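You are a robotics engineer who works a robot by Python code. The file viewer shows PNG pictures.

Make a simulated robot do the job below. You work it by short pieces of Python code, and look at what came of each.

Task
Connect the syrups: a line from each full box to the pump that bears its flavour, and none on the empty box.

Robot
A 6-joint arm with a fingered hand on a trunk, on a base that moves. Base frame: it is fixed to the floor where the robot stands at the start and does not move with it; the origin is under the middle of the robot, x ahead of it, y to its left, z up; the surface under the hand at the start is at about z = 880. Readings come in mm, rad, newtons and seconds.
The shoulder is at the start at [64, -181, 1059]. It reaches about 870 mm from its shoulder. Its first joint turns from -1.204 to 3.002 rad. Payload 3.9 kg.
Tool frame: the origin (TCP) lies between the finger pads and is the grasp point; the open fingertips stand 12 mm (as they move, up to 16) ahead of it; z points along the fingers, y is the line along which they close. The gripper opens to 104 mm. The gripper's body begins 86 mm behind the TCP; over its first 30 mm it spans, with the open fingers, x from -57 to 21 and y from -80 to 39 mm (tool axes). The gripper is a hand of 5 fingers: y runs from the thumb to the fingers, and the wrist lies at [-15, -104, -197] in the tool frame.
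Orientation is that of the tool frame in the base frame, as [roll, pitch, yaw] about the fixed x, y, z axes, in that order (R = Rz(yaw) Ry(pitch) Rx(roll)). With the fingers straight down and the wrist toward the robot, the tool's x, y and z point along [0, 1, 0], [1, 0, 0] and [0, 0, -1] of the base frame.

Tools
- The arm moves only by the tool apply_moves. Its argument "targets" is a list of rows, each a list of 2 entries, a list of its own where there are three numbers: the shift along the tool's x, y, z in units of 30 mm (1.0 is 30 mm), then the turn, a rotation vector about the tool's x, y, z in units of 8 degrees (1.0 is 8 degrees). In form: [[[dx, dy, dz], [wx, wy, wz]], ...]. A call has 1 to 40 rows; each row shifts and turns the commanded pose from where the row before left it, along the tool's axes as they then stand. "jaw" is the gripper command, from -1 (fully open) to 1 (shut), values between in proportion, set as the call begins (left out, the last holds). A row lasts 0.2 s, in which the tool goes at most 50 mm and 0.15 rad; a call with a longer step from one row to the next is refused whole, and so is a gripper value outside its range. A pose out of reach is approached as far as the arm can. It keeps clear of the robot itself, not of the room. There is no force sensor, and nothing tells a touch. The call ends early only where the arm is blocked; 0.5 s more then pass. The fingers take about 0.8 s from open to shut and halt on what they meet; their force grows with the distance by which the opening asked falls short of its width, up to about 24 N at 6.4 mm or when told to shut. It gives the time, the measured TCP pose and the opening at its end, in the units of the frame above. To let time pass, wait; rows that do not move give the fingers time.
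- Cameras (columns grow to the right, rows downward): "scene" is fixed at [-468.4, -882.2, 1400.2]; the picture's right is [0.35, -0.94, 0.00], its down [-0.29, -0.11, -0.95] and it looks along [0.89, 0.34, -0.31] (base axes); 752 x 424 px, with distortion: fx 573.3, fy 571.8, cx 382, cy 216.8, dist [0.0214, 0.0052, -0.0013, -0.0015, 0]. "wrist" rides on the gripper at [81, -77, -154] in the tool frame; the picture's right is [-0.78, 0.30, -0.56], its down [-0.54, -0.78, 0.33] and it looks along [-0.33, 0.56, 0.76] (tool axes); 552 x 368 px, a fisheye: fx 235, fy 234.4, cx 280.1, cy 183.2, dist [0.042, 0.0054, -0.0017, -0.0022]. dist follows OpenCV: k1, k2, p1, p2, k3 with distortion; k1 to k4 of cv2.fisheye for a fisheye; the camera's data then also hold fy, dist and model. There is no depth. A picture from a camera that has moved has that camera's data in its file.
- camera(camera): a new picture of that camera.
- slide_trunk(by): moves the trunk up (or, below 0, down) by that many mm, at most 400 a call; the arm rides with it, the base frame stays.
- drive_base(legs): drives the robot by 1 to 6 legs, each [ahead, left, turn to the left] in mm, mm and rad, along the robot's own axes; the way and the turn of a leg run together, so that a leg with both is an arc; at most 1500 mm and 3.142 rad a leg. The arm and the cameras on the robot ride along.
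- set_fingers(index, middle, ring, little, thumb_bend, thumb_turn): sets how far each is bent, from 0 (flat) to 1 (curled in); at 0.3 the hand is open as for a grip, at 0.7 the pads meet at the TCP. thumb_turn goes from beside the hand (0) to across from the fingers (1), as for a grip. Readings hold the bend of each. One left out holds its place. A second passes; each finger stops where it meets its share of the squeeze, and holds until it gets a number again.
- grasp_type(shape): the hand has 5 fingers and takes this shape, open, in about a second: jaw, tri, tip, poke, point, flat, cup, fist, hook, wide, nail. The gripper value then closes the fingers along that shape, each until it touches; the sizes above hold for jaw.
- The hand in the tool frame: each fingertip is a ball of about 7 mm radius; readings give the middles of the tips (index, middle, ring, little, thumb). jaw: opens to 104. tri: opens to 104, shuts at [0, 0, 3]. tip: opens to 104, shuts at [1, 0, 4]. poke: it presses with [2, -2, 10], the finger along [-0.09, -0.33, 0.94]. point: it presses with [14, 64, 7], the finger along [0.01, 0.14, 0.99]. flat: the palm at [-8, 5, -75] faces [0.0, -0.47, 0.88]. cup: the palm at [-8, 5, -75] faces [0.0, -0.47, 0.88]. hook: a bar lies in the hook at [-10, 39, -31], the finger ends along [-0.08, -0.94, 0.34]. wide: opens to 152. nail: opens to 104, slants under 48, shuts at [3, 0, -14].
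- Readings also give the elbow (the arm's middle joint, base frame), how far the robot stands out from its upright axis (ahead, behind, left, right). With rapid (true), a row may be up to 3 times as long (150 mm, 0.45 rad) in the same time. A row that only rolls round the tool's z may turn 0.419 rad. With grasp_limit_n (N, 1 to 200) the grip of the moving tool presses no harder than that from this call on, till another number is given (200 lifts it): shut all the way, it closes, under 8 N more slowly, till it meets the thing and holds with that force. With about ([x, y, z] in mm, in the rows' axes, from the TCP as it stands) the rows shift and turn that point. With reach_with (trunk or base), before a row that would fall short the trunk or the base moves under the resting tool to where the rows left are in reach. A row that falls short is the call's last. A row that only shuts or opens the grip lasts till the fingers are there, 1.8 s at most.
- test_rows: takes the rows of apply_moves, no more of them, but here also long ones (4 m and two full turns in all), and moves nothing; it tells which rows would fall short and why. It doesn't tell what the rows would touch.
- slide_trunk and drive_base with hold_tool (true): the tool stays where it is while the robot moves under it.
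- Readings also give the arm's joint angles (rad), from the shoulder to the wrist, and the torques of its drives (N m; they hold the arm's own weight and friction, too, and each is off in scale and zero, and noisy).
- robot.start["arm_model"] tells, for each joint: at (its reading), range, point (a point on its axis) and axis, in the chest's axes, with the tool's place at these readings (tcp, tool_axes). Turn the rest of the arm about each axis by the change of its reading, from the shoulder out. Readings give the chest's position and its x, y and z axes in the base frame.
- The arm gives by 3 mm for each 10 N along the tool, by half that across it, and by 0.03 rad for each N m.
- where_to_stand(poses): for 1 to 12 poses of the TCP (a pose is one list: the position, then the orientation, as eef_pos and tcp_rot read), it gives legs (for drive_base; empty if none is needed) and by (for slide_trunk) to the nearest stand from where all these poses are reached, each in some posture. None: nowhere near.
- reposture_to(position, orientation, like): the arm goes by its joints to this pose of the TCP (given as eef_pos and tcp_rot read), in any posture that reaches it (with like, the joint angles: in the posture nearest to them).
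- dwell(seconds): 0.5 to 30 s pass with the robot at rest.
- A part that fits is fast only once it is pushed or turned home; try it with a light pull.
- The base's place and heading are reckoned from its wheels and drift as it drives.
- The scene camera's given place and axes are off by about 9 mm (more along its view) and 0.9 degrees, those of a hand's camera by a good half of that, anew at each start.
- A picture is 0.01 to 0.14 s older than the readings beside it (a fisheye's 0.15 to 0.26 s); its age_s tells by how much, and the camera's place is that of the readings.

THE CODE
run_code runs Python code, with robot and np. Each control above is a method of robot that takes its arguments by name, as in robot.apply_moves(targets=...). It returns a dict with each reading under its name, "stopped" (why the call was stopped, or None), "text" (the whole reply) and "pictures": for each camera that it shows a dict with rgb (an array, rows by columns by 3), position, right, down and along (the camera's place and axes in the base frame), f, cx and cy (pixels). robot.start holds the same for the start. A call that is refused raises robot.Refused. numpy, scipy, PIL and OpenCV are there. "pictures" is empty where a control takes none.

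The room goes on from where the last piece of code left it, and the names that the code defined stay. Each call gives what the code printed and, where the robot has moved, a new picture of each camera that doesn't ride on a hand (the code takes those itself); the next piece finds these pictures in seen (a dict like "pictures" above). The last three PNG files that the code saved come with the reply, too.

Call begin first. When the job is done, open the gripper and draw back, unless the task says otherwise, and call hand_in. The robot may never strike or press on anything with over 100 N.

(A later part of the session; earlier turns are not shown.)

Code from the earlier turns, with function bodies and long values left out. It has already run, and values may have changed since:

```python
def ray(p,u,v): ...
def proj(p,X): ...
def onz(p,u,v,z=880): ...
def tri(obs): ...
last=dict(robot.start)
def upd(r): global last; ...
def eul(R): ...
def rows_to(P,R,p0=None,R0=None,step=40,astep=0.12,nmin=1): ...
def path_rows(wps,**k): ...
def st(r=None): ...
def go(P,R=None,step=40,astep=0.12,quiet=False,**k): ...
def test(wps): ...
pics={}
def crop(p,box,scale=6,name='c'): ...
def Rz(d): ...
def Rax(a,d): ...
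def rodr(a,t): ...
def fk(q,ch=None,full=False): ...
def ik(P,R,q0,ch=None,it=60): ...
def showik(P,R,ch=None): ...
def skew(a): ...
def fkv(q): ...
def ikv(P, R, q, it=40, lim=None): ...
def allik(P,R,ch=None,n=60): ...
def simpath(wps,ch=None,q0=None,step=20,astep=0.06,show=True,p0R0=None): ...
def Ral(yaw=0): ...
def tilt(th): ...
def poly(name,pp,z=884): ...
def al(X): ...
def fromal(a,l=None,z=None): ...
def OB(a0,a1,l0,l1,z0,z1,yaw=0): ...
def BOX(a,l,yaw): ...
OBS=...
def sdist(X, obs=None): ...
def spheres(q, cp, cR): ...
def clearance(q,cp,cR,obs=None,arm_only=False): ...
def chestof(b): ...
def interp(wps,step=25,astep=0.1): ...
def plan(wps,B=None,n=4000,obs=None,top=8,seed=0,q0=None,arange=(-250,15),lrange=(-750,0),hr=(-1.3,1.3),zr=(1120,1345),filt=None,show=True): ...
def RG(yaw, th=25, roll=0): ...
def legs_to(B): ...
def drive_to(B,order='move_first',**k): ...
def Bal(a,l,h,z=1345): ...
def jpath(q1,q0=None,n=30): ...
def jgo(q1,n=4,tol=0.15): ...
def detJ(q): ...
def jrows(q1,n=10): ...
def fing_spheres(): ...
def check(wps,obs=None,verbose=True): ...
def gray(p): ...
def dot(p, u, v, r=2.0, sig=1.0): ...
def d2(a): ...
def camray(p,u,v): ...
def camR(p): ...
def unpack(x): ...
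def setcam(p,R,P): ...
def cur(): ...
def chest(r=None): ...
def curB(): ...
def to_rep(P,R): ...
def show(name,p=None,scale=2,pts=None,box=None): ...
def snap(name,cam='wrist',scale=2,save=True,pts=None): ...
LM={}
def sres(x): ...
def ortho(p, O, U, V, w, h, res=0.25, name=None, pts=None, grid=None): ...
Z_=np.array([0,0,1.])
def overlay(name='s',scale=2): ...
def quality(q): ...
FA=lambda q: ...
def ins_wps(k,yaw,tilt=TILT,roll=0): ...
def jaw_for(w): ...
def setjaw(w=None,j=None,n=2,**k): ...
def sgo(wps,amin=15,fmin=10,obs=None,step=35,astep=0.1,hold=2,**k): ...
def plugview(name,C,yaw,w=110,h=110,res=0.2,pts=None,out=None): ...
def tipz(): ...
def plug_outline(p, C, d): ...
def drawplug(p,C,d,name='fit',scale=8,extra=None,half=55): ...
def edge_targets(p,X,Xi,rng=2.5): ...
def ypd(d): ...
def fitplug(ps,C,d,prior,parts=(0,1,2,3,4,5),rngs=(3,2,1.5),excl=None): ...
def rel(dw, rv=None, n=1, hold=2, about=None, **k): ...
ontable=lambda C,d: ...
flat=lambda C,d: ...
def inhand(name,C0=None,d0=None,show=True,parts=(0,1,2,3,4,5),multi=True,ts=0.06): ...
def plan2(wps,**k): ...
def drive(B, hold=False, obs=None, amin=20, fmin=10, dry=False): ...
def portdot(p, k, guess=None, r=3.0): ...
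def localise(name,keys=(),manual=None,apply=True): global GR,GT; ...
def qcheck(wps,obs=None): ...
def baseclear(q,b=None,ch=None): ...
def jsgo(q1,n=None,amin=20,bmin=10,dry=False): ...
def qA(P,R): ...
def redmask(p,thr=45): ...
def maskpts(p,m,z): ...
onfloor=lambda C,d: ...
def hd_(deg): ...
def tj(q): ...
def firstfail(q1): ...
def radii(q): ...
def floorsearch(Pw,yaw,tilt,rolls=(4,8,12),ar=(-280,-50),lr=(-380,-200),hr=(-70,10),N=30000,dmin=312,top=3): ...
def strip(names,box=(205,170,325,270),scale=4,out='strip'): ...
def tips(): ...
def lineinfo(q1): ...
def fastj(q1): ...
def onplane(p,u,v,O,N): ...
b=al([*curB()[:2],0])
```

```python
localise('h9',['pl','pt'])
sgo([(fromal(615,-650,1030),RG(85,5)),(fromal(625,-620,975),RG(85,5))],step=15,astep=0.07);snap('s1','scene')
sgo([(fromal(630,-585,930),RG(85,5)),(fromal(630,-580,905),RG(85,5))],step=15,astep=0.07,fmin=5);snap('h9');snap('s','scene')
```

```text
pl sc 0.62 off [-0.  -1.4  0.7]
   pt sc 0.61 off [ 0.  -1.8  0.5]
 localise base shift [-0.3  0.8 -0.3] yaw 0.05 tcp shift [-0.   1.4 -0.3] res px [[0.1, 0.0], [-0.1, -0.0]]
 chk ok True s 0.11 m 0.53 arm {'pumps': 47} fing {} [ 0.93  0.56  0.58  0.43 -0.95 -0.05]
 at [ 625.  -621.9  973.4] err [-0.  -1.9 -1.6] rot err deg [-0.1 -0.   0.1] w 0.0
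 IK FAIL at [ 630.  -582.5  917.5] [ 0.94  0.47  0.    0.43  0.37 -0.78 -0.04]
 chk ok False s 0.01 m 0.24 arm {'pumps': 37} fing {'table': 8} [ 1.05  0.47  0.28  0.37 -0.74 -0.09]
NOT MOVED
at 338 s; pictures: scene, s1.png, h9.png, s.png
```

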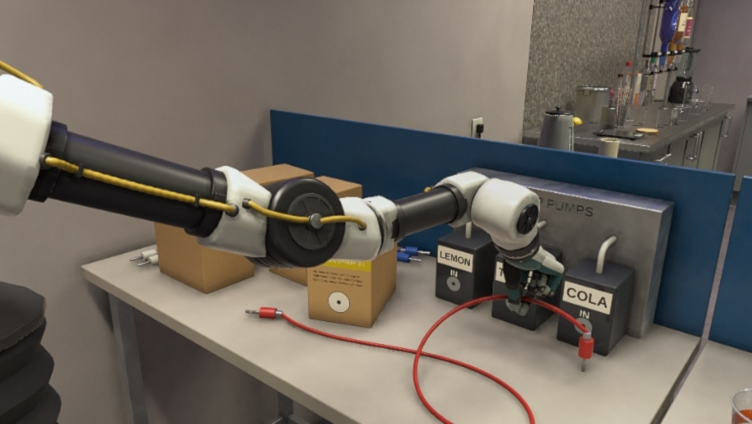

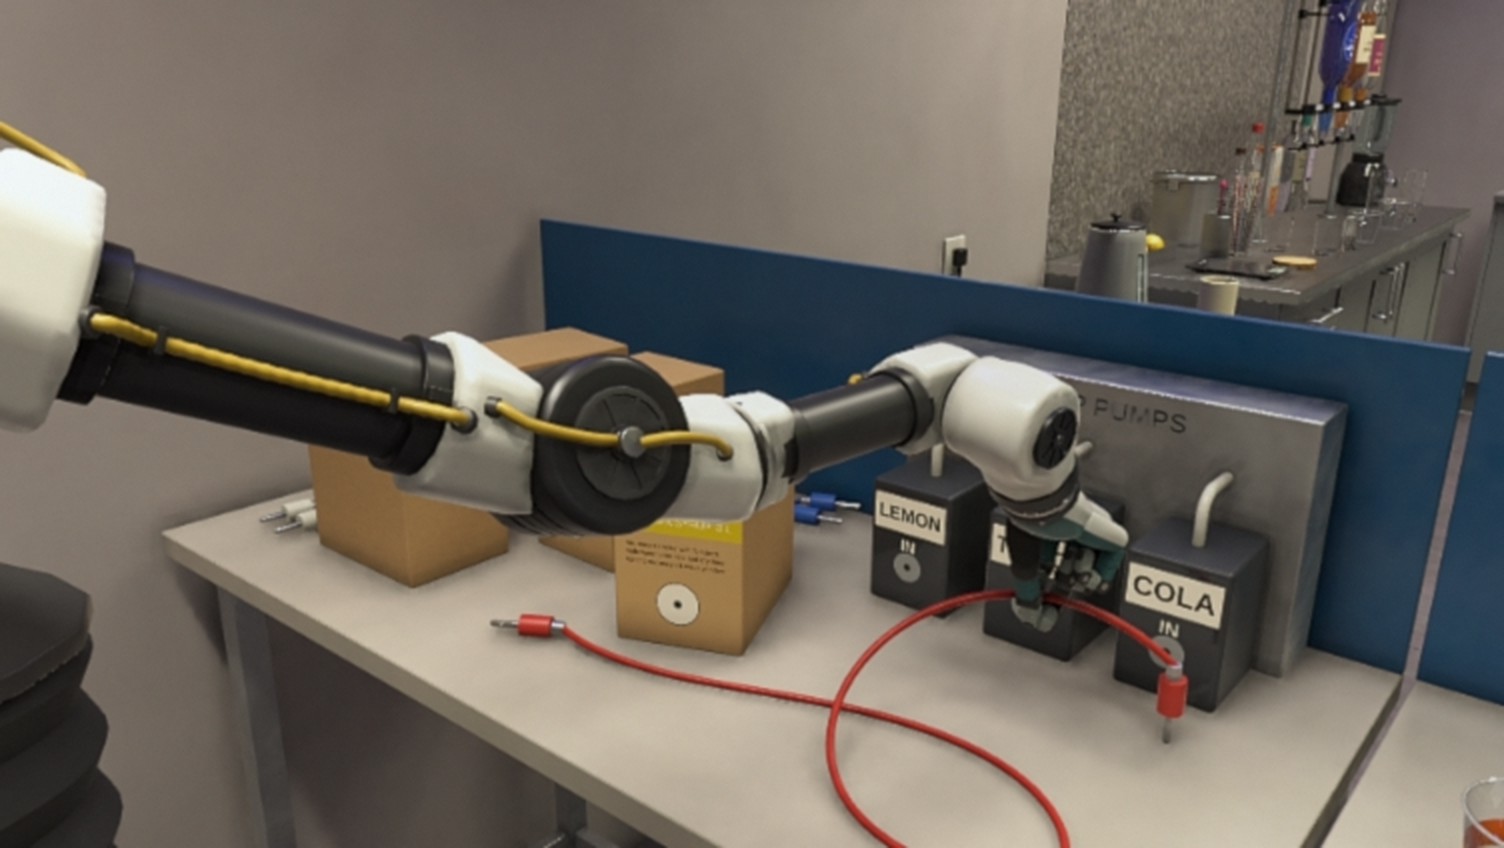

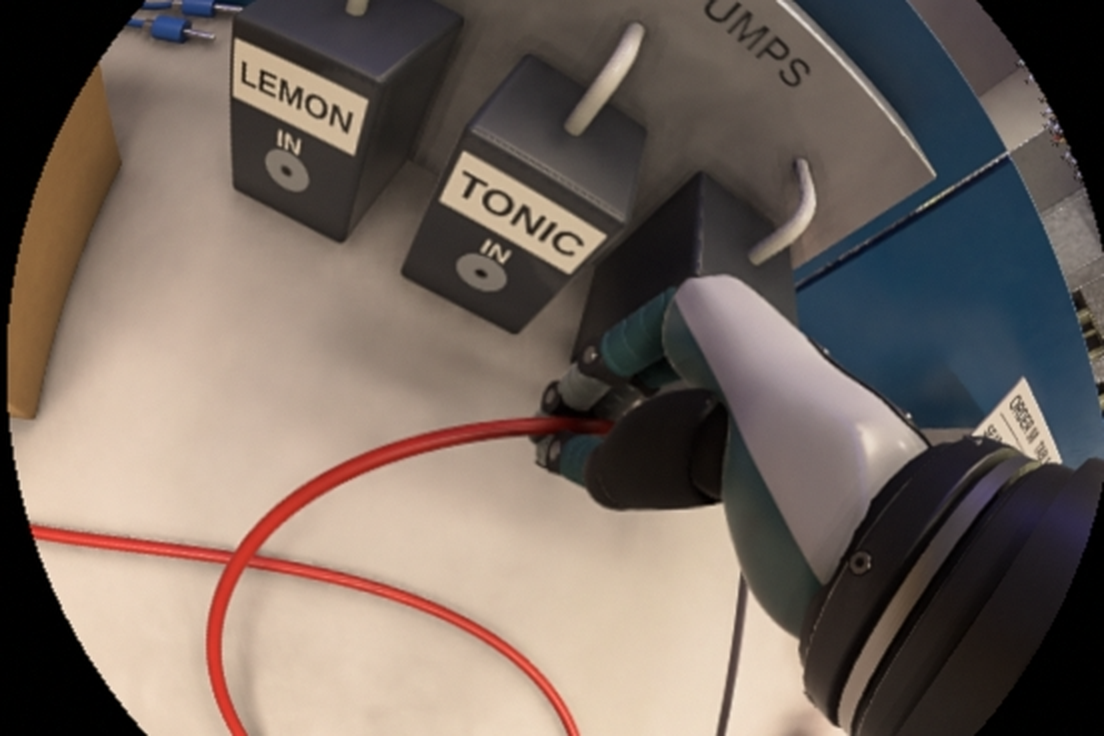

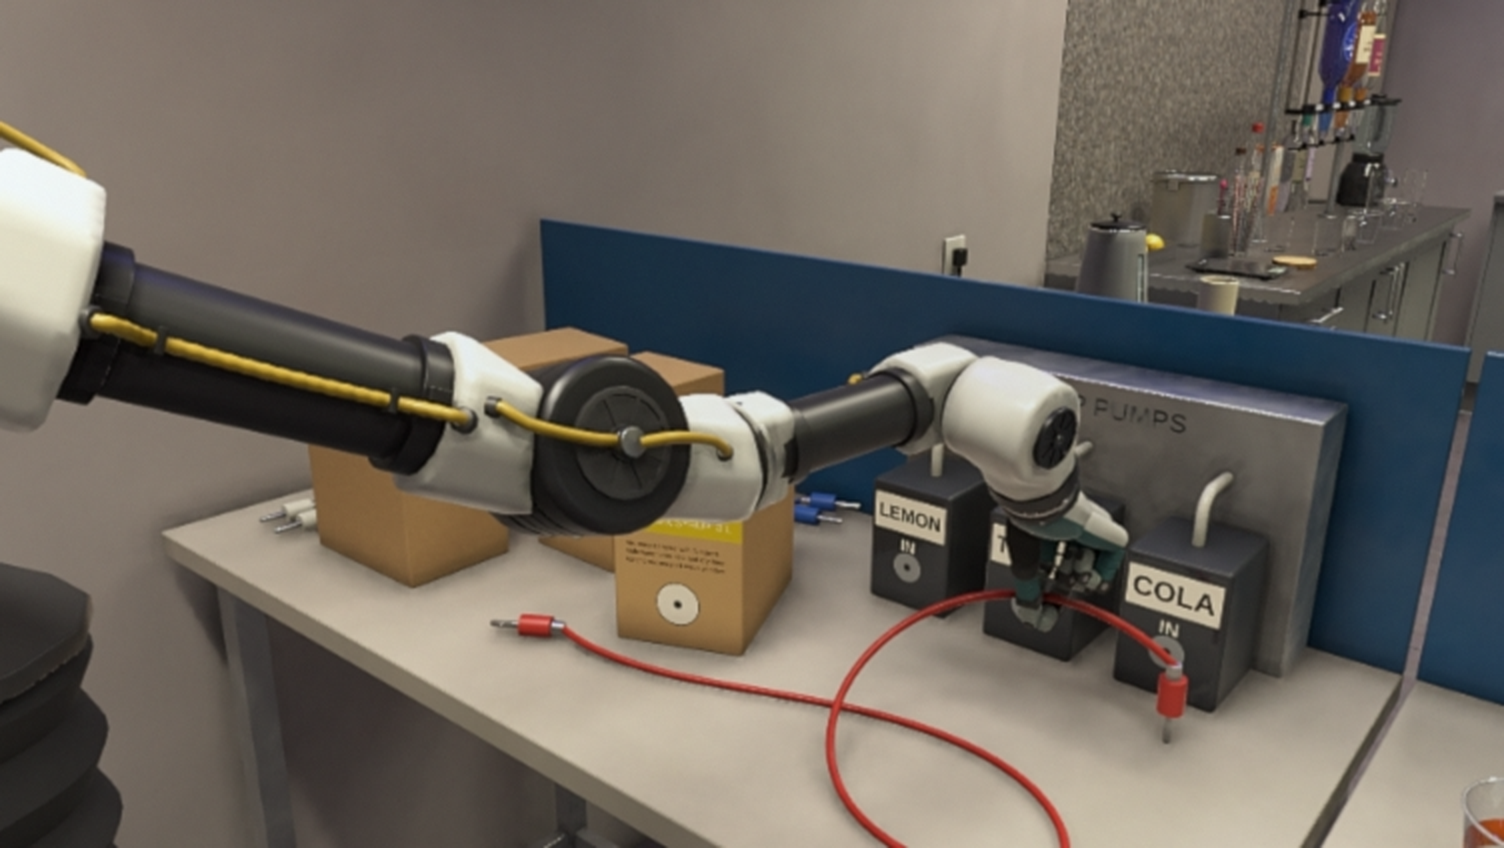

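```python
r=upd(robot.slide_trunk(by=-70,hold_tool=True));print(al(cur()[0]),r['joint angles'],r['stopped'])
if sgo([(fromal(628,-585,935),RG(85,5)),(fromal(628,-580,903),RG(85,5))],step=15,astep=0.07,fmin=4):
    snap('s1','scene');setjaw(50);sgo([(fromal(600,-580,1050),RG(75,10))]);snap('h9')
```

```text
[ 624.4 -620.4  974.3] [0.901, 0.613, 0.0, 0.876, 0.447, -1.182, 0.044] None
 chk ok True s 0.18 m 0.73 arm {'table': 49, 'pumps': 39} fing {'table': 6} [ 0.86  0.51  0.77  0.37 -1.02  0.07]
 at [ 628.7 -580.6  903.5] err [ 0.7 -0.6  0.5] rot err deg [-0.1 -0.1  0.1] w 0.0
 jaw w 52.7 [9.6, 34.0, 3.7] [-9.6, 32.7, 4.4] [0.9, -33.9, 3.0]
 chk ok True s 0.17 m 0.57 arm {'table': 48, 'pumps': 39} fing {'table': 6} [ 0.81  0.62  1.26  0.39 -1.44  0.42]
NOT MOVED
at 344 s; pictures: scene, s1.png, h9.png
```

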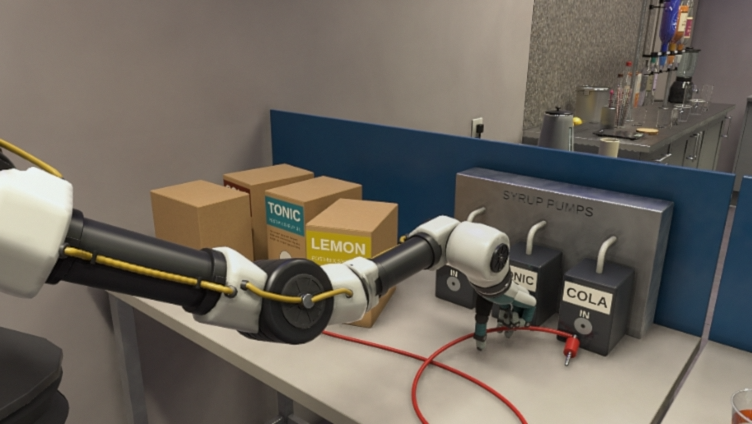

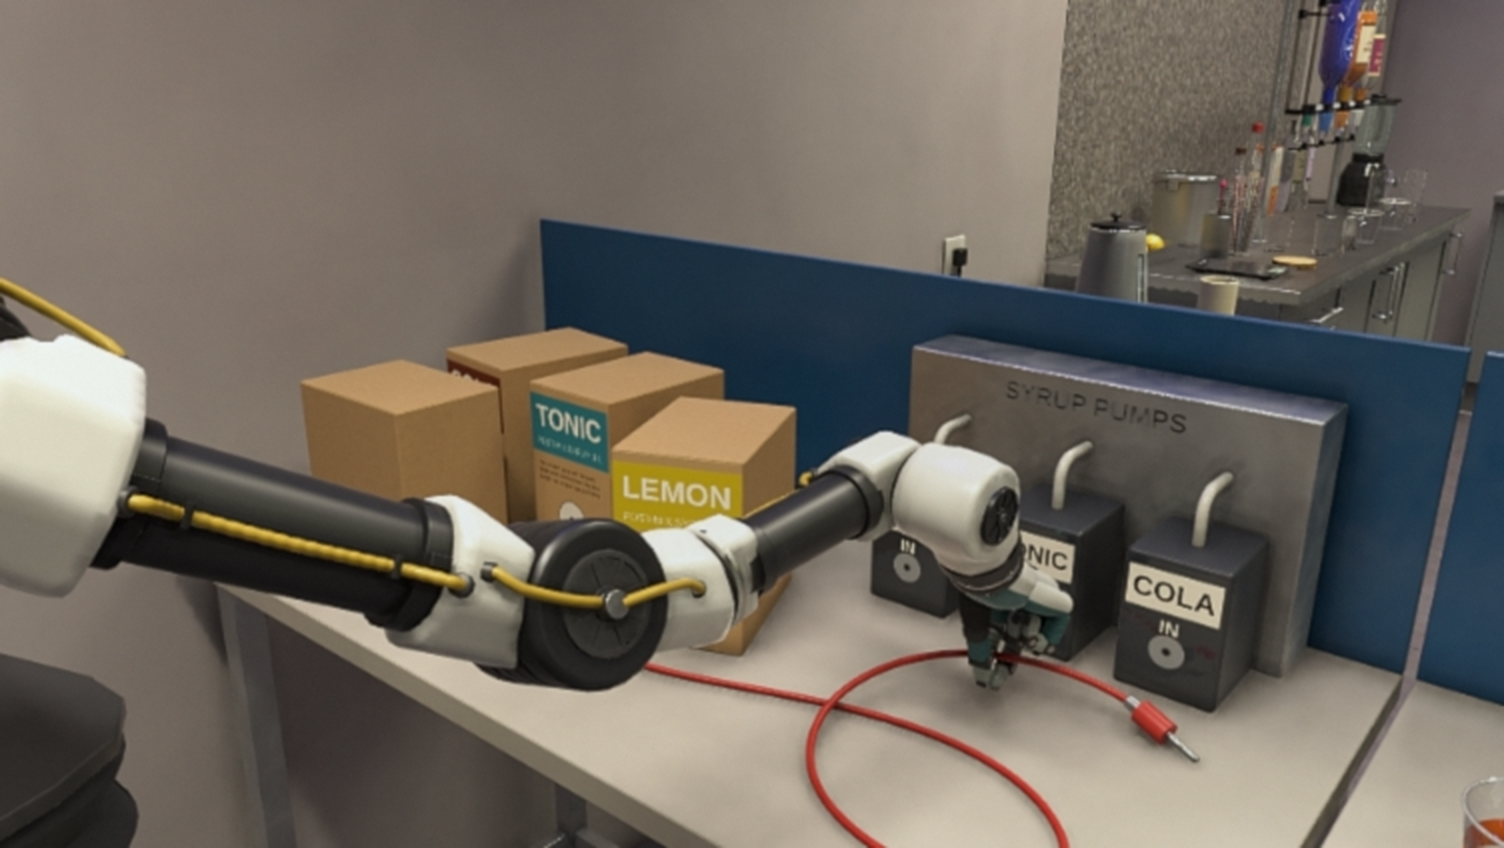

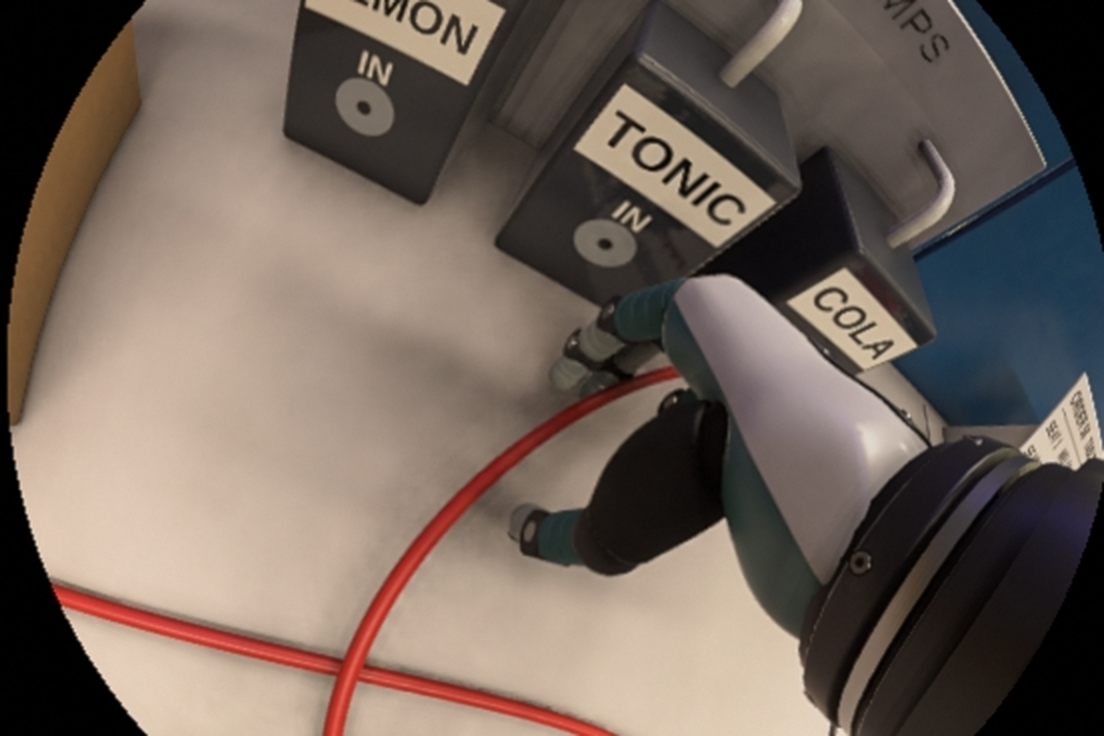

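```python
setjaw(90);snap('s1','scene')
sgo([(fromal(634,-580,925),RG(85,5)),(fromal(625,-580,1000),RG(85,5)),(fromal(540,-600,1100),RG(60,10))],fmin=2,amin=10,step=20);snap('h9')
```

```text
jaw w 92.0 [9.5, 52.6, 4.5] [-8.8, 52.7, 3.6] [-0.1, -54.0, 3.3]
 chk ok True s 0.17 m 0.32 arm {'table': 48, 'pumps': 34} fing {'table': 7, 'pumps': 26} [ 0.67  0.74  1.61  0.37 -1.69  0.78]
 at [ 540.6 -599.6 1098.7] err [ 0.6  0.4 -1.3] rot err deg [0.1 0.3 0. ] w 92.0
at 348 s; pictures: scene, s1.png, h9.png
```

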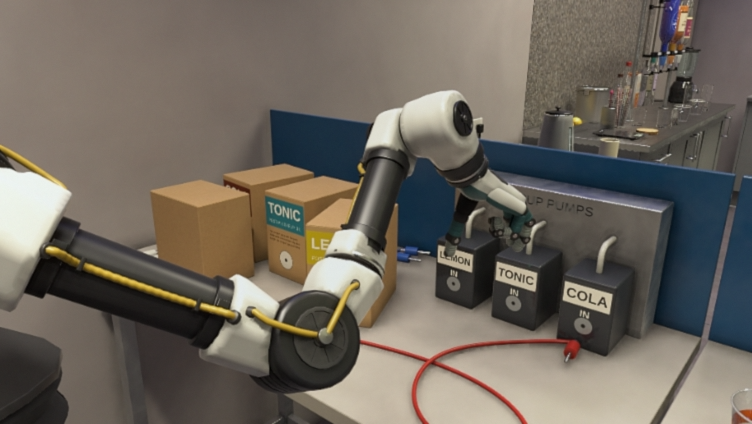

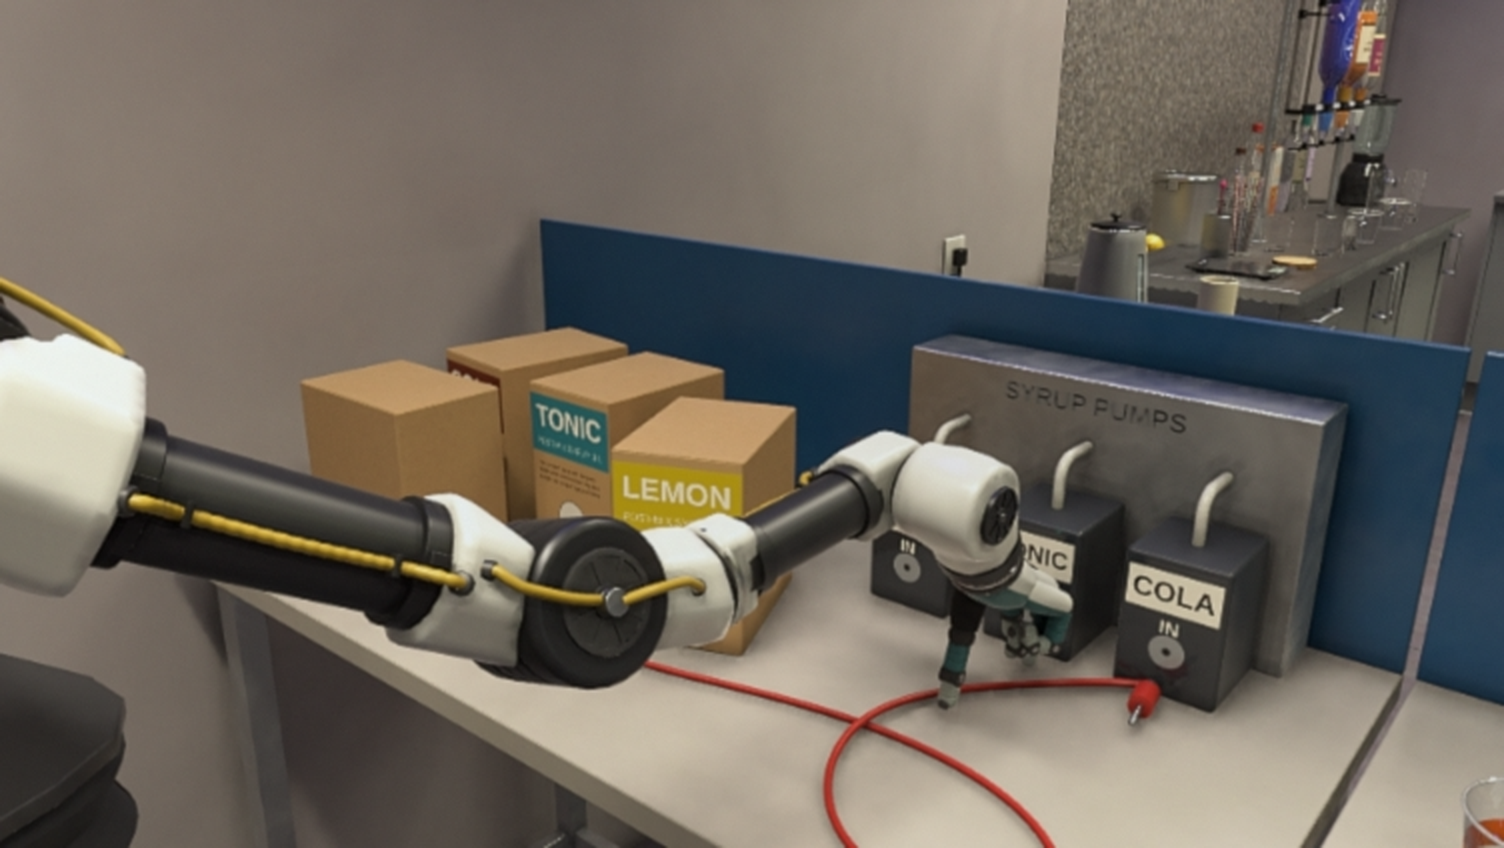

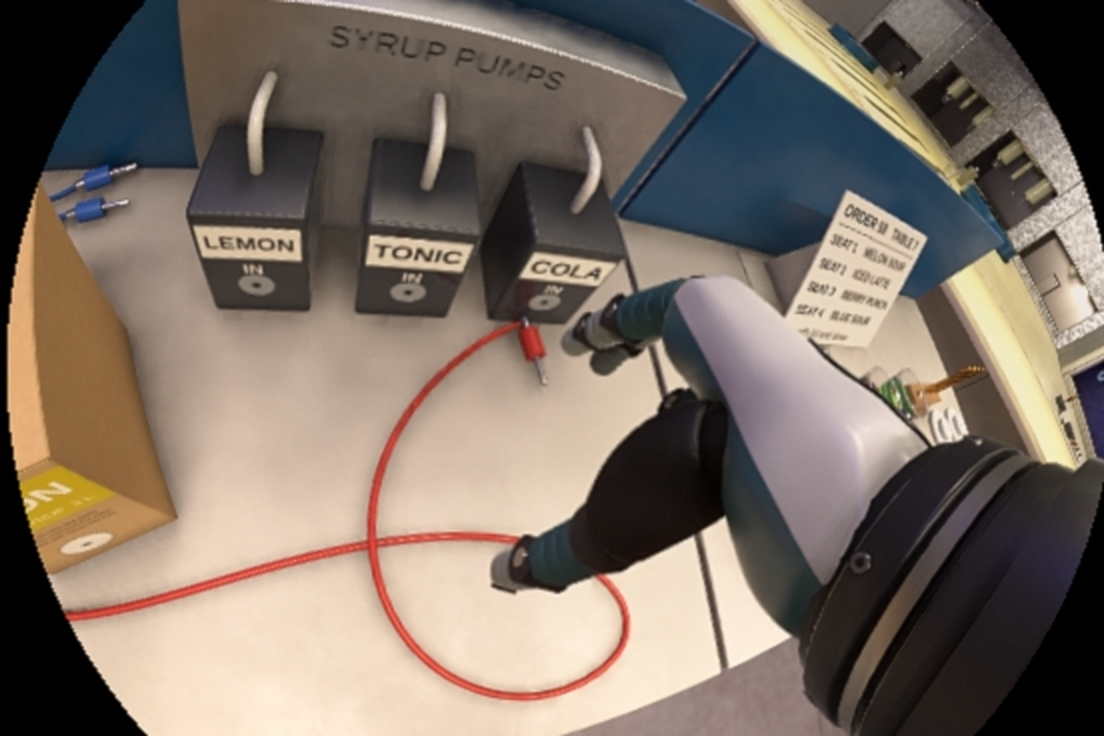

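```python
sgo([(fromal(500,-560,1160),RG(75,5))])
r=upd(robot.grasp_type(shape='wide'));print(r['bend'],r['fingertips'],r['grip_width'])
for j in (-0.8,-0.6,-0.5,-1):
    r=upd(robot.apply_moves(targets=[[[0,0,0],[0,0,0]]],jaw=j));print(j,r['bend'],r['fingertips'],r['grip_width'])
    if j==-0.6:
        p=snap('t',save=False);P,R=cur();show('t',scale=4,pts=np.array(last['fingertips'])@R.T+P,box=(200,100,400,350))
        p=snap('s','scene',save=False);show('s',scale=5,pts=np.array(last['fingertips'])@R.T+P,box=(360,90,560,270))
Rb_=RG(90,0)
wpsE=[(fromal(485,67,1130),Rb_),(fromal(485,67,1050),Rb_),(fromal(485,67,1265),Rb_),(fromal(715,-30,1265),Rb_),(fromal(715,-30,1240),Rb_),(fromal(715,-30,1310),Rb_)]
res=plan2(wpsE,arange=(-280,10),lrange=(-700,-10),hr=(-0.7,1.3),zr=(1200,1345))
```

```text
chk ok True s 0.22 m 0.09 arm {} fing {} [ 0.76  0.74  1.8   0.48 -1.91  0.59]
 at [ 499.3 -560.2 1161.2] err [-0.7 -0.2  1.2] rot err deg [ 0.   0.1 -0. ] w 92.0
[0.16, 0.17, 0.17, 0.16, 0.0, 1.0] [[6.1, 81.3, -13.1], [-11.4, 81.3, -12.6], [-29.0, 77.8, -13.9], [-46.0, 68.1, -27.3], [-1.3, -83.6, -13.2]] 148.9
-0.8 [0.22, 0.21, 0.19, 0.08, 0.0, 1.0] [[5.7, 72.7, -6.9], [-10.7, 74.5, -7.2], [-28.4, 76.6, -10.6], [-44.9, 71.9, -31.0], [-0.2, -73.5, -7.2]] 137.3
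-0.6 [0.27, 0.25, 0.24, 0.19, 0.01, 0.99] [[5.3, 67.7, -2.6], [-10.3, 68.2, -1.3], [-28.1, 69.4, -5.3], [-43.4, 65.2, -24.7], [-0.2, -68.1, -2.8]] 122.9
-0.5 [0.28, 0.27, 0.27, 0.25, 0.19, 0.97] [[5.6, 63.3, 0.3], [-11.0, 64.4, 0.9], [-27.6, 64.9, -2.7], [-42.7, 62.2, -23.2], [-0.1, -64.1, -1.2]] 113.7
-1 [0.14, 0.16, 0.13, 0.0, 0.0, 1.0] [[6.2, 82.0, -14.4], [-10.7, 82.9, -13.6], [-28.6, 83.7, -16.8], [-45.7, 78.1, -38.6], [-0.1, -84.4, -15.2]] 151.7
a,l [  -2.  -385.3] h 0.76 z 1345 | sc 0.35 s 0.10 m 0.10 cl 110 [ 0.96 -0.19  1.07 -0.72 -1.74  1.  ] [ 1.6   0.25  0.38 -0.47 -1.52  0.75]
a,l [  10.  -465.6] h 1.09 z 1345 | sc 0.29 s 0.11 m 0.08 cl 103 [ 0.99  0.11  1.01 -0.58 -1.79  1.14] [ 1.58  0.52  0.43 -0.49 -1.57  0.79]
at 355 s; pictures: scene, t.png, s.png
```

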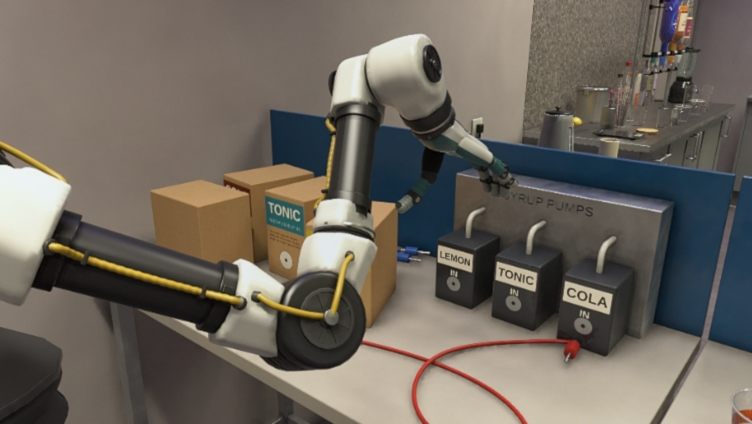

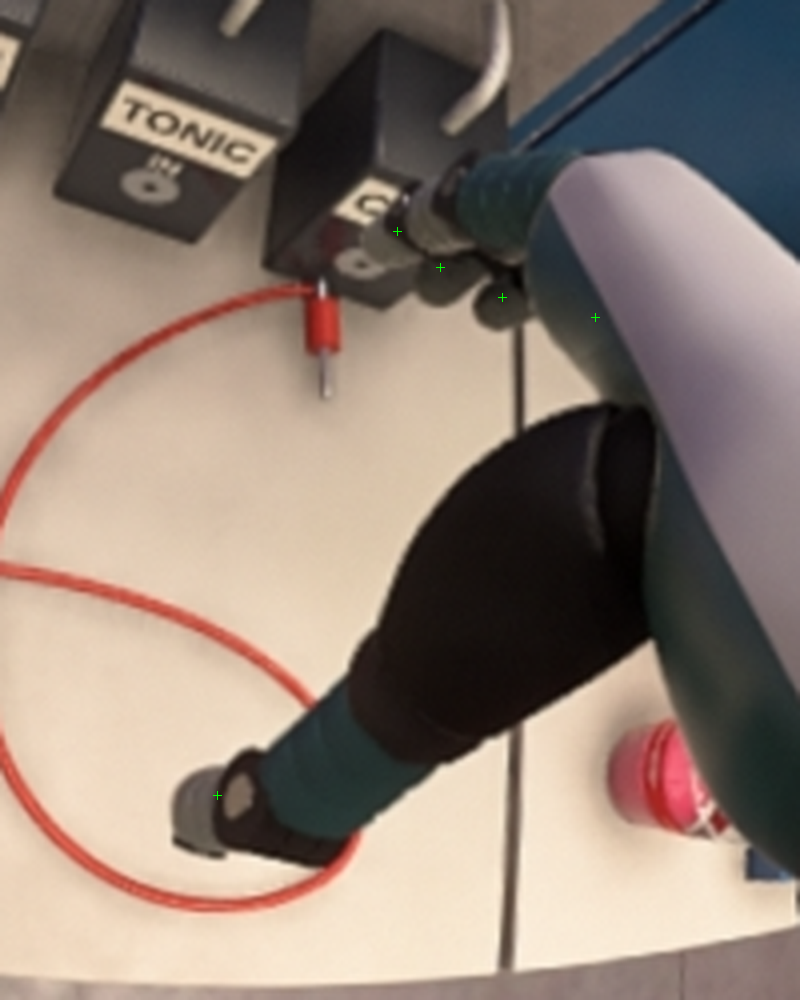

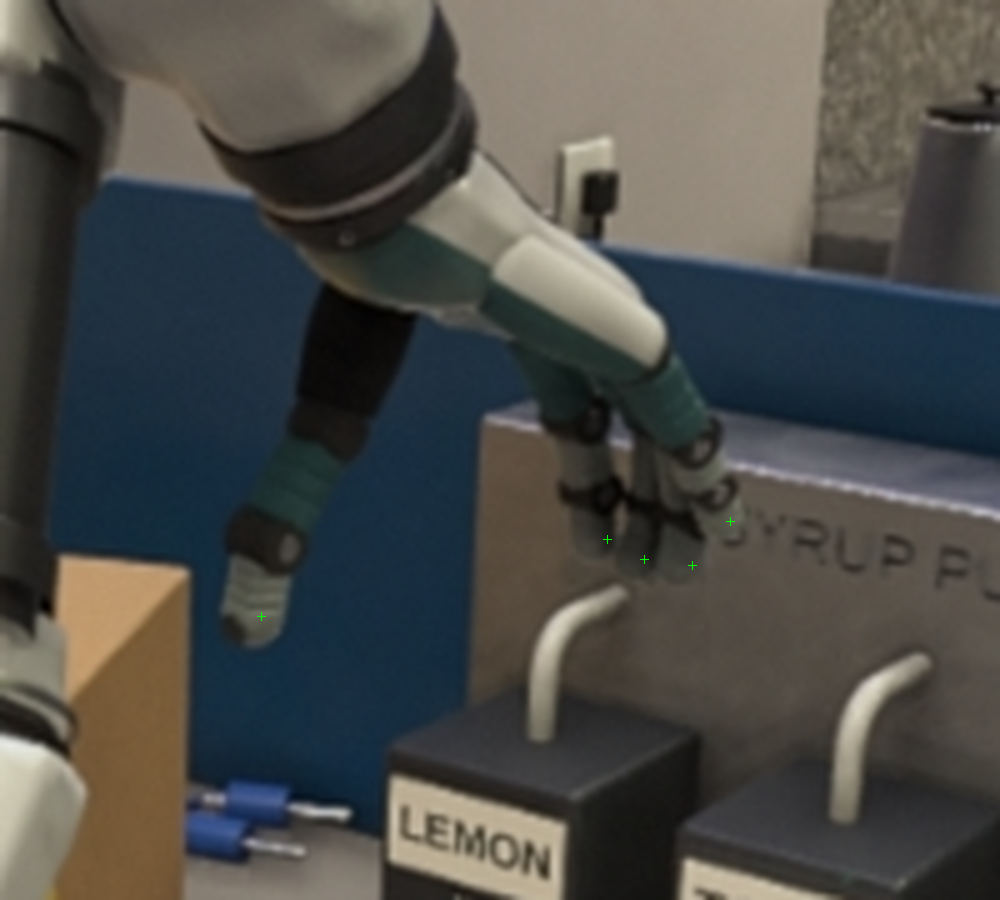

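```python
wpsE=[(fromal(485,67,1130),Rb_),(fromal(485,67,1050),Rb_),(fromal(485,67,1275),Rb_),(fromal(505,67,1275),Rb_),(fromal(505,67,1240),Rb_),(fromal(505,67,1310),Rb_)]
res=plan2(wpsE,arange=(-280,-170),lrange=(-700,-10),hr=(-0.7,1.3),zr=(1250,1345))
Rb_=RG(90,0,-8)
wpsE=[(w[0],Rb_) for w in wpsE]
res=plan2(wpsE,arange=(-280,-170),lrange=(-700,-10),hr=(-0.7,1.3),zr=(1250,1345))
```

```text
a,l [-257.7  -13.4] h 0.24 z 1345 | sc 1.17 s 0.19 m 0.34 cl 124 [ 1.01  0.09  1.05 -0.24 -1.48  0.45] [ 1.48  0.1   0.69 -0.26 -1.58  0.39]
a,l [-258.8  -15.2] h 0.25 z 1345 | sc 1.16 s 0.20 m 0.34 cl 124 [ 1.    0.11  1.05 -0.24 -1.48  0.46] [ 1.48  0.12  0.7  -0.26 -1.58  0.39]
a,l [-246.8  -35.9] h 0.24 z 1345 | sc 1.15 s 0.20 m 0.33 cl 124 [ 1.01  0.05  1.05 -0.29 -1.49  0.48] [ 1.47  0.06  0.7  -0.29 -1.59  0.42]
a,l [-267.9  -27.7] h 0.25 z 1345 | sc 1.52 s 0.25 m 0.44 cl 117 [ 0.94  0.08  1.1  -0.33 -1.36  0.49] [ 1.38  0.09  0.84 -0.33 -1.51  0.4 ]
a,l [-251.  -73.] h 0.29 z 1345 | sc 1.47 s 0.26 m 0.43 cl 117 [ 0.94  0.02  1.1  -0.41 -1.38  0.55] [ 1.38  0.04  0.85 -0.39 -1.53  0.46]
a,l [-271.9  -86.3] h 0.41 z 1345 | sc 1.46 s 0.25 m 0.43 cl 117 [ 0.94  0.17  1.09 -0.34 -1.39  0.59] [ 1.38  0.18  0.82 -0.36 -1.52  0.47]
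at 355 s; pictures: none, as the robot has not moved
```

```python
r=upd(robot.slide_trunk(by=last['trunk travel left (down, up)'][1]-5));print(al(cur()[0]),r['joint angles'],r['chest position'])
if drive(Bal(-245,-60,0.27)):
    Rb_=RG(90,0,-3)
    sgo([(fromal(450,-60,1200),RG(80,0,-5))]);snap('e1')
```

```text
[ 499.6 -560.5 1233.4] [0.773, 0.716, 0.0, 1.766, 0.452, -1.918, 0.567] [-244.6, -223.0, 1345.2]
 drive chk s 0.23 m 0.09 {} {} tcp end [ 435.9 -164.8 1237.8] [ 0.77  0.72  1.77  0.45 -1.92  0.57]
 base [-246.   -54.2] 0.276 tcp [ 440.1 -160.4 1234.7] stop None w 151.6
 chk ok True s 0.23 m 0.07 arm {} fing {} [ 0.87  0.23  1.56 -0.28 -1.82  0.49]
 at [ 449.3  -60.9 1198.6] err [-0.7 -0.9 -1.4] rot err deg [0.  0.2 0.3] w 151.6
at 362 s; pictures: scene, e1.png
```

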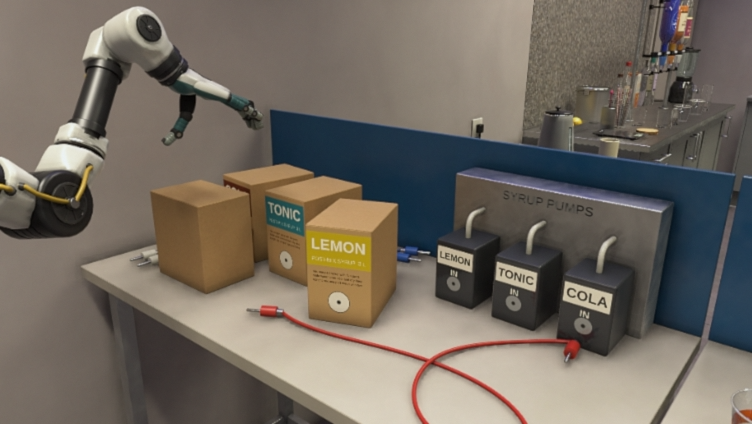

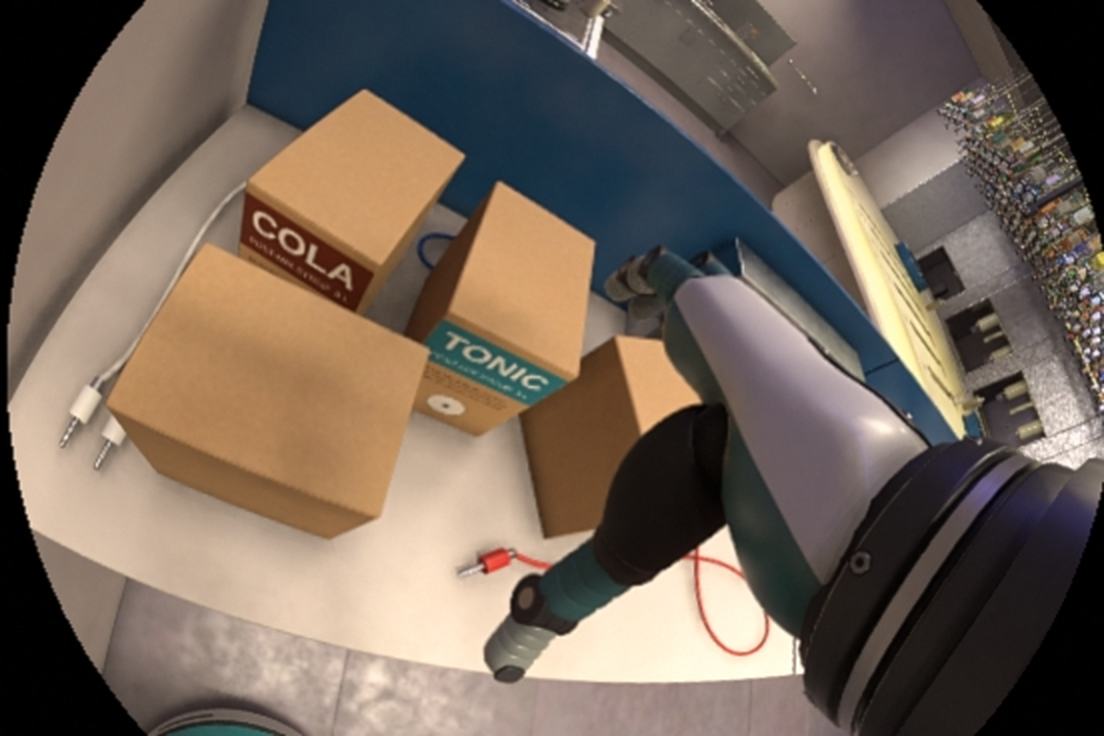

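```python
localise('e1',['bt'],{'Ttfl':(443,318),'Ttfr':(578,376),'Ttbl':(498,181),'Ttbr':(595,242),'Ltbl':(614,335),'Et1':(379,516),'Et2':(431,349),'Tbfr':(476,436),'Lbfl':(545,539)})
p=pics['e1']
for n,a in [('Et1',(379,516)),('Et2',(431,349)),('Et3',(207,243)),('Et4',(106,403)),('Ctfl',(246,182)),('Ctfr',(372,263)),('Ctbl',(366,89)),('Ctbr',(466,157))]:
    X=onz(p,*d2(a),1072.5);print(n,al(X));LM[n]=X
for n,a in [('w1',(86,402)),('w1tip',(61,446)),('w2',(116,431)),('w2tip',(96,468)),('rA',(495,560)),('rAtip',(458,574))]:print(n,al(onz(p,*d2(a),892.5)))
EH=np.mean([LM[k] for k in('Et1','Et2','Et3','Et4')],0);print(al(EH),ypd((LM['Et3']-LM['Et2']+LM['Et4']-LM['Et1'])/340))
CC=np.mean([LM[k] for k in('Ctfl','Ctfr','Ctbl','Ctbr')],0);print(al(CC),ypd((LM['Ctbl']-LM['Ctfl']+LM['Ctbr']-LM['Ctfr'])/340))
```

```text
bt sc 0.84 off [-0.   7.4 -5.8]
 localise base shift [ 2.3 -4.4  1.5] yaw -0.35 tcp shift [ 2.3 -8.7  1.5] res px [[-0.3, -0.2], [3.6, -3.0], [-0.6, 0.6], [-0.4, -0.5], [0.0, 0.2], [1.0, 0.7], [-0.8, 1.8], [-1.3, 0.9], [1.9, -0.0], [0.1, -0.8]]
Et1 [ 425.3  -30.7 1072.5]
Et2 [ 547.3  -31.6 1072.5]
Et3 [ 545.9  140.7 1072.5]
Et4 [ 424.3  140.8 1072.5]
Ctfl [ 607.4  146.9 1072.5]
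Ctfr [ 592.6   32.1 1072.5]
Ctbl [ 782.6  124.6 1072.5]
Ctbr [ 764.5    2.8 1072.5]
w1 [451.1 231.6 892.5]
w1tip [405.2 234.5 892.5]
w2 [440.3 191.6 892.5]
w2tip [402.6 194.3 892.5]
rA [ 450.8 -201.3  892.5]
rAtip [ 426.5 -162.6  892.5]
[ 485.7   54.8 1072.5] (90.4, 0.0)
[ 686.8   76.6 1072.5] (-8.5, 0.0)
at 362 s; pictures: none, as the robot has not moved
```

```python
OBS['cola']=BOX(687,77,-8.5)
NOE={k:v for k,v in OBS.items() if k!='empty'}
Rb_=RG(90,0,-1)
if sgo([(fromal(486,58,1130),Rb_)]) and sgo([(fromal(486,58,1056),Rb_)],step=15,fmin=-10,amin=5):
    snap('e2');r=setjaw(j=0.5,n=4,grasp_limit_n=16);print(r['fingertips'],r['joint torques'])
    r=rel(Z_*20,n=3);print(r['grip_width'],r['fingertips'],r['joint torques']);snap('e3');snap('s','scene')
```

```text
chk ok True s 0.35 m 0.19 arm {} fing {} [ 0.99  0.04  1.09 -0.32 -1.5   0.5 ]
 at [ 485.8   58.7 1133.4] err [-0.2  0.7  3.4] rot err deg [-0.2 -0.   0.2] w 151.6
 chk ok True s 0.34 m 0.44 arm {'empty': 16} fing {'cola': 17, 'empty': 14} [ 0.88  0.04  1.04 -0.32 -1.35  0.55]
 at [ 487.3   57.3 1054.6] err [ 1.3 -0.7 -1.4] rot err deg [ 0.1 -0.1 -0.4] w 151.6
 jaw w 118.7 [6.2, 66.8, -1.7] [-10.6, 65.4, -0.7] [0.3, -67.8, -2.9]
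[[6.2, 66.8, -1.7], [-10.6, 65.4, -0.7], [-27.7, 66.0, -3.4], [-43.1, 58.5, -19.6], [0.3, -67.8, -2.9]] [14.96, 0.89, -0.09, 6.43, -0.49, 0.13, -0.04]
117.7 [[6.2, 66.8, -1.7], [-10.7, 64.7, 0.9], [-27.7, 66.0, -3.4], [-43.1, 58.5, -19.6], [0.3, -67.8, -2.9]] [18.42, 1.57, -0.14, 10.18, -1.23, 0.52, 0.0]
at 368 s; pictures: scene, e2.png, e3.png, s.png
```

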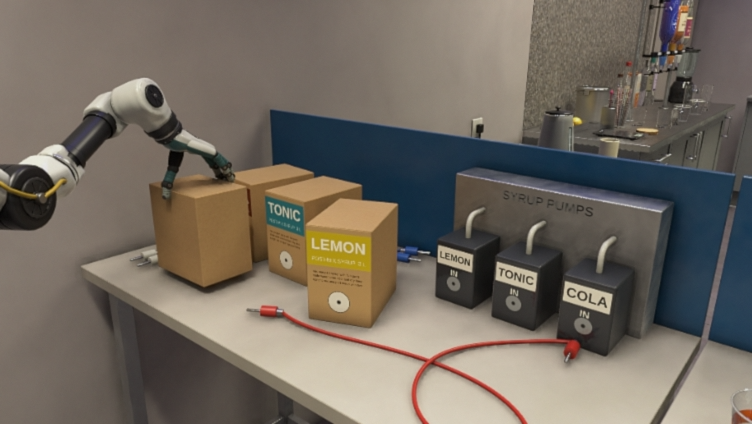

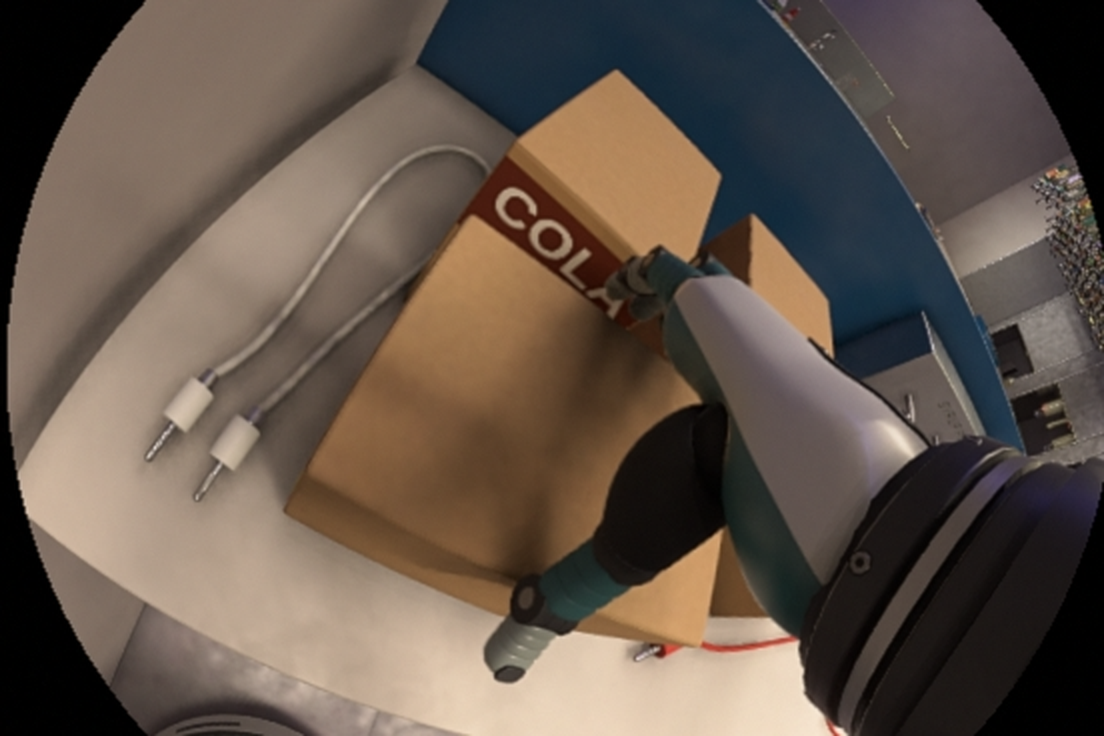

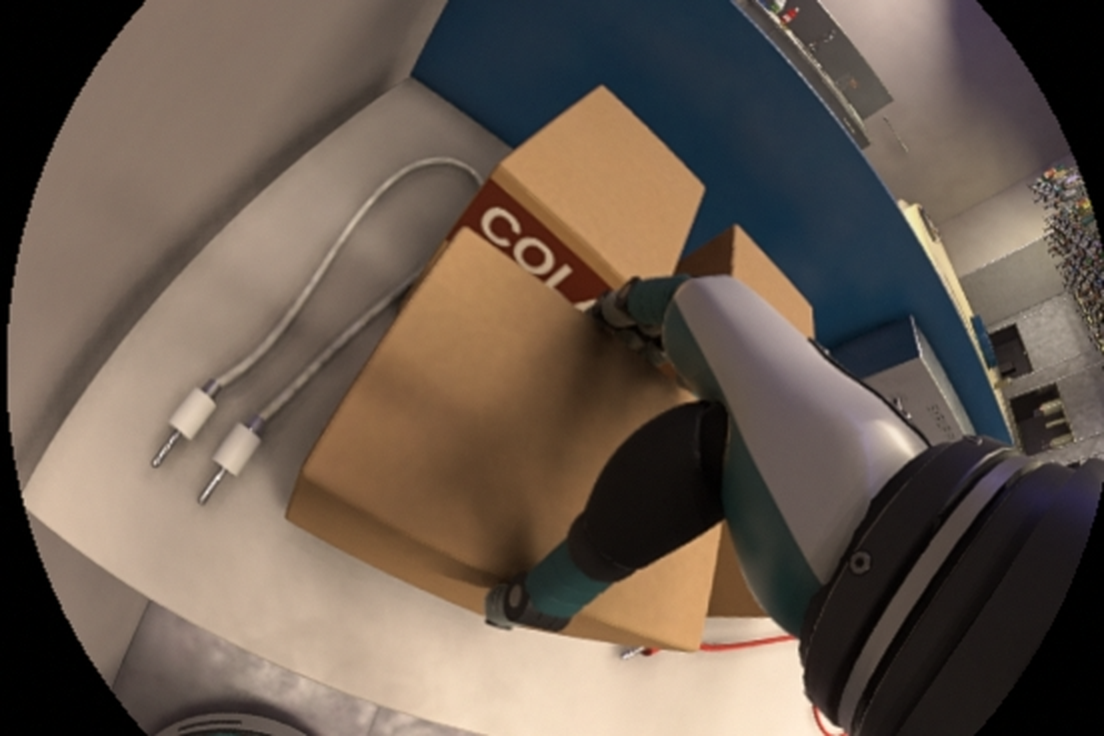

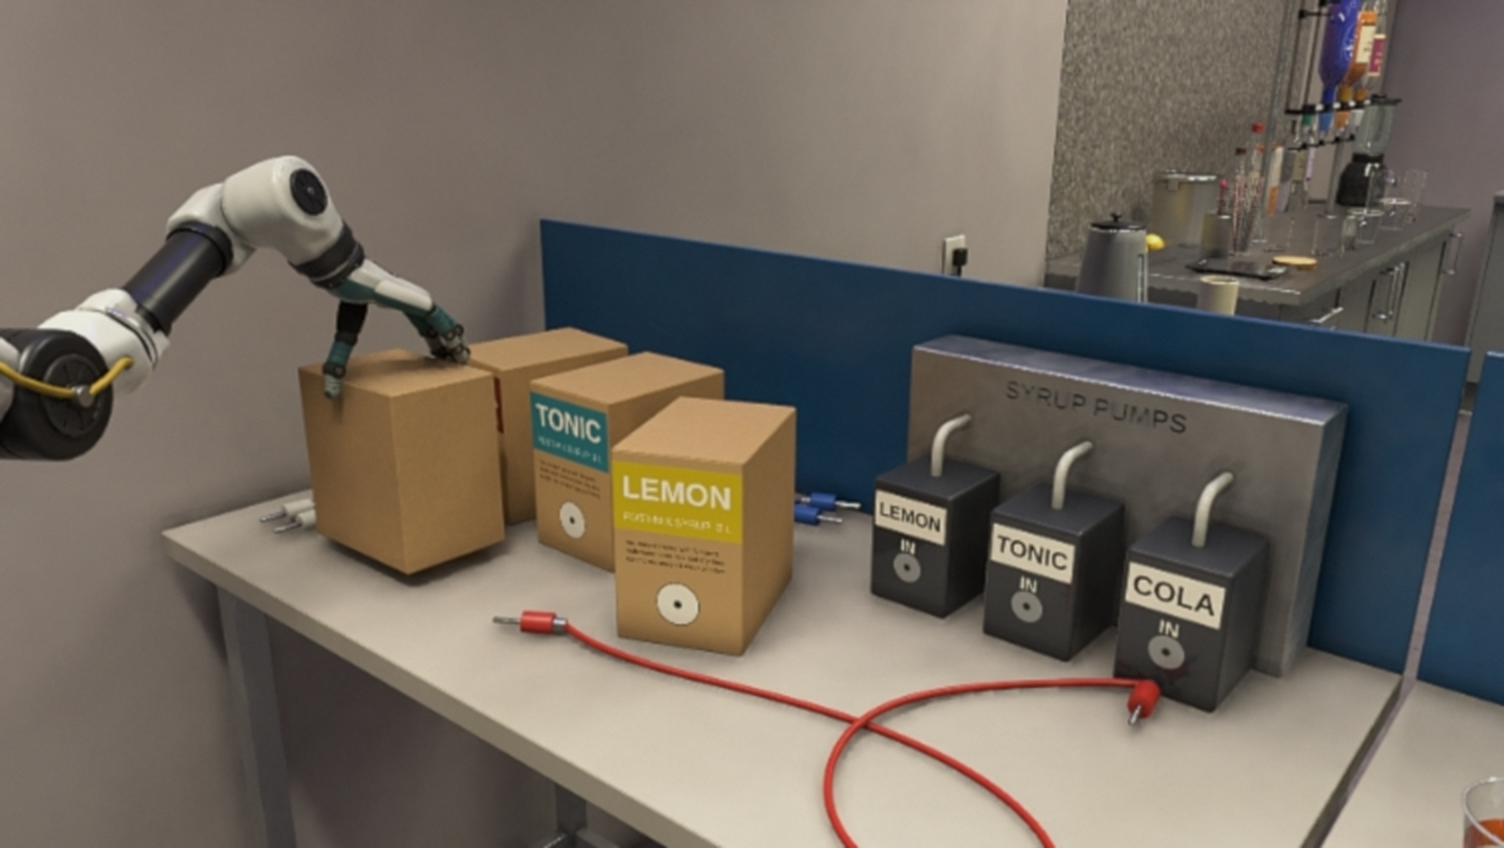

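```python
import inspect
st()
print(curB())
print(OBS.keys())
print(OBS['empty'])
snap('s_a','scene'); snap('w_a','wrist')
```

```text
t 367.9 pos [477.2, -111.1, 1074.3] rot [3.122, -0.002, 1.22] w 117.7 stop None 
  q [0.901, 0.042, 0.0, 1.058, -0.323, -1.386, 0.543] tau [18.42, 1.57, -0.14, 10.18, -1.23, 0.52, 0.0] elbow [76.2, -92.6, 1168.3]
[-249.5   23.9    0.3 1346.7]
dict_keys(['table', 'part', 'wall', 'cola', 'tonic', 'lemon', 'empty', 'pumps', 'tubes', 'plate', 'floor', 'rear', 'cups', 'legR', 'apron', 'ceil'])
(array([485.,  55., 975.]), array([85., 60., 95.]), 90)
at 368 s; pictures: s_a.png, w_a.png
```

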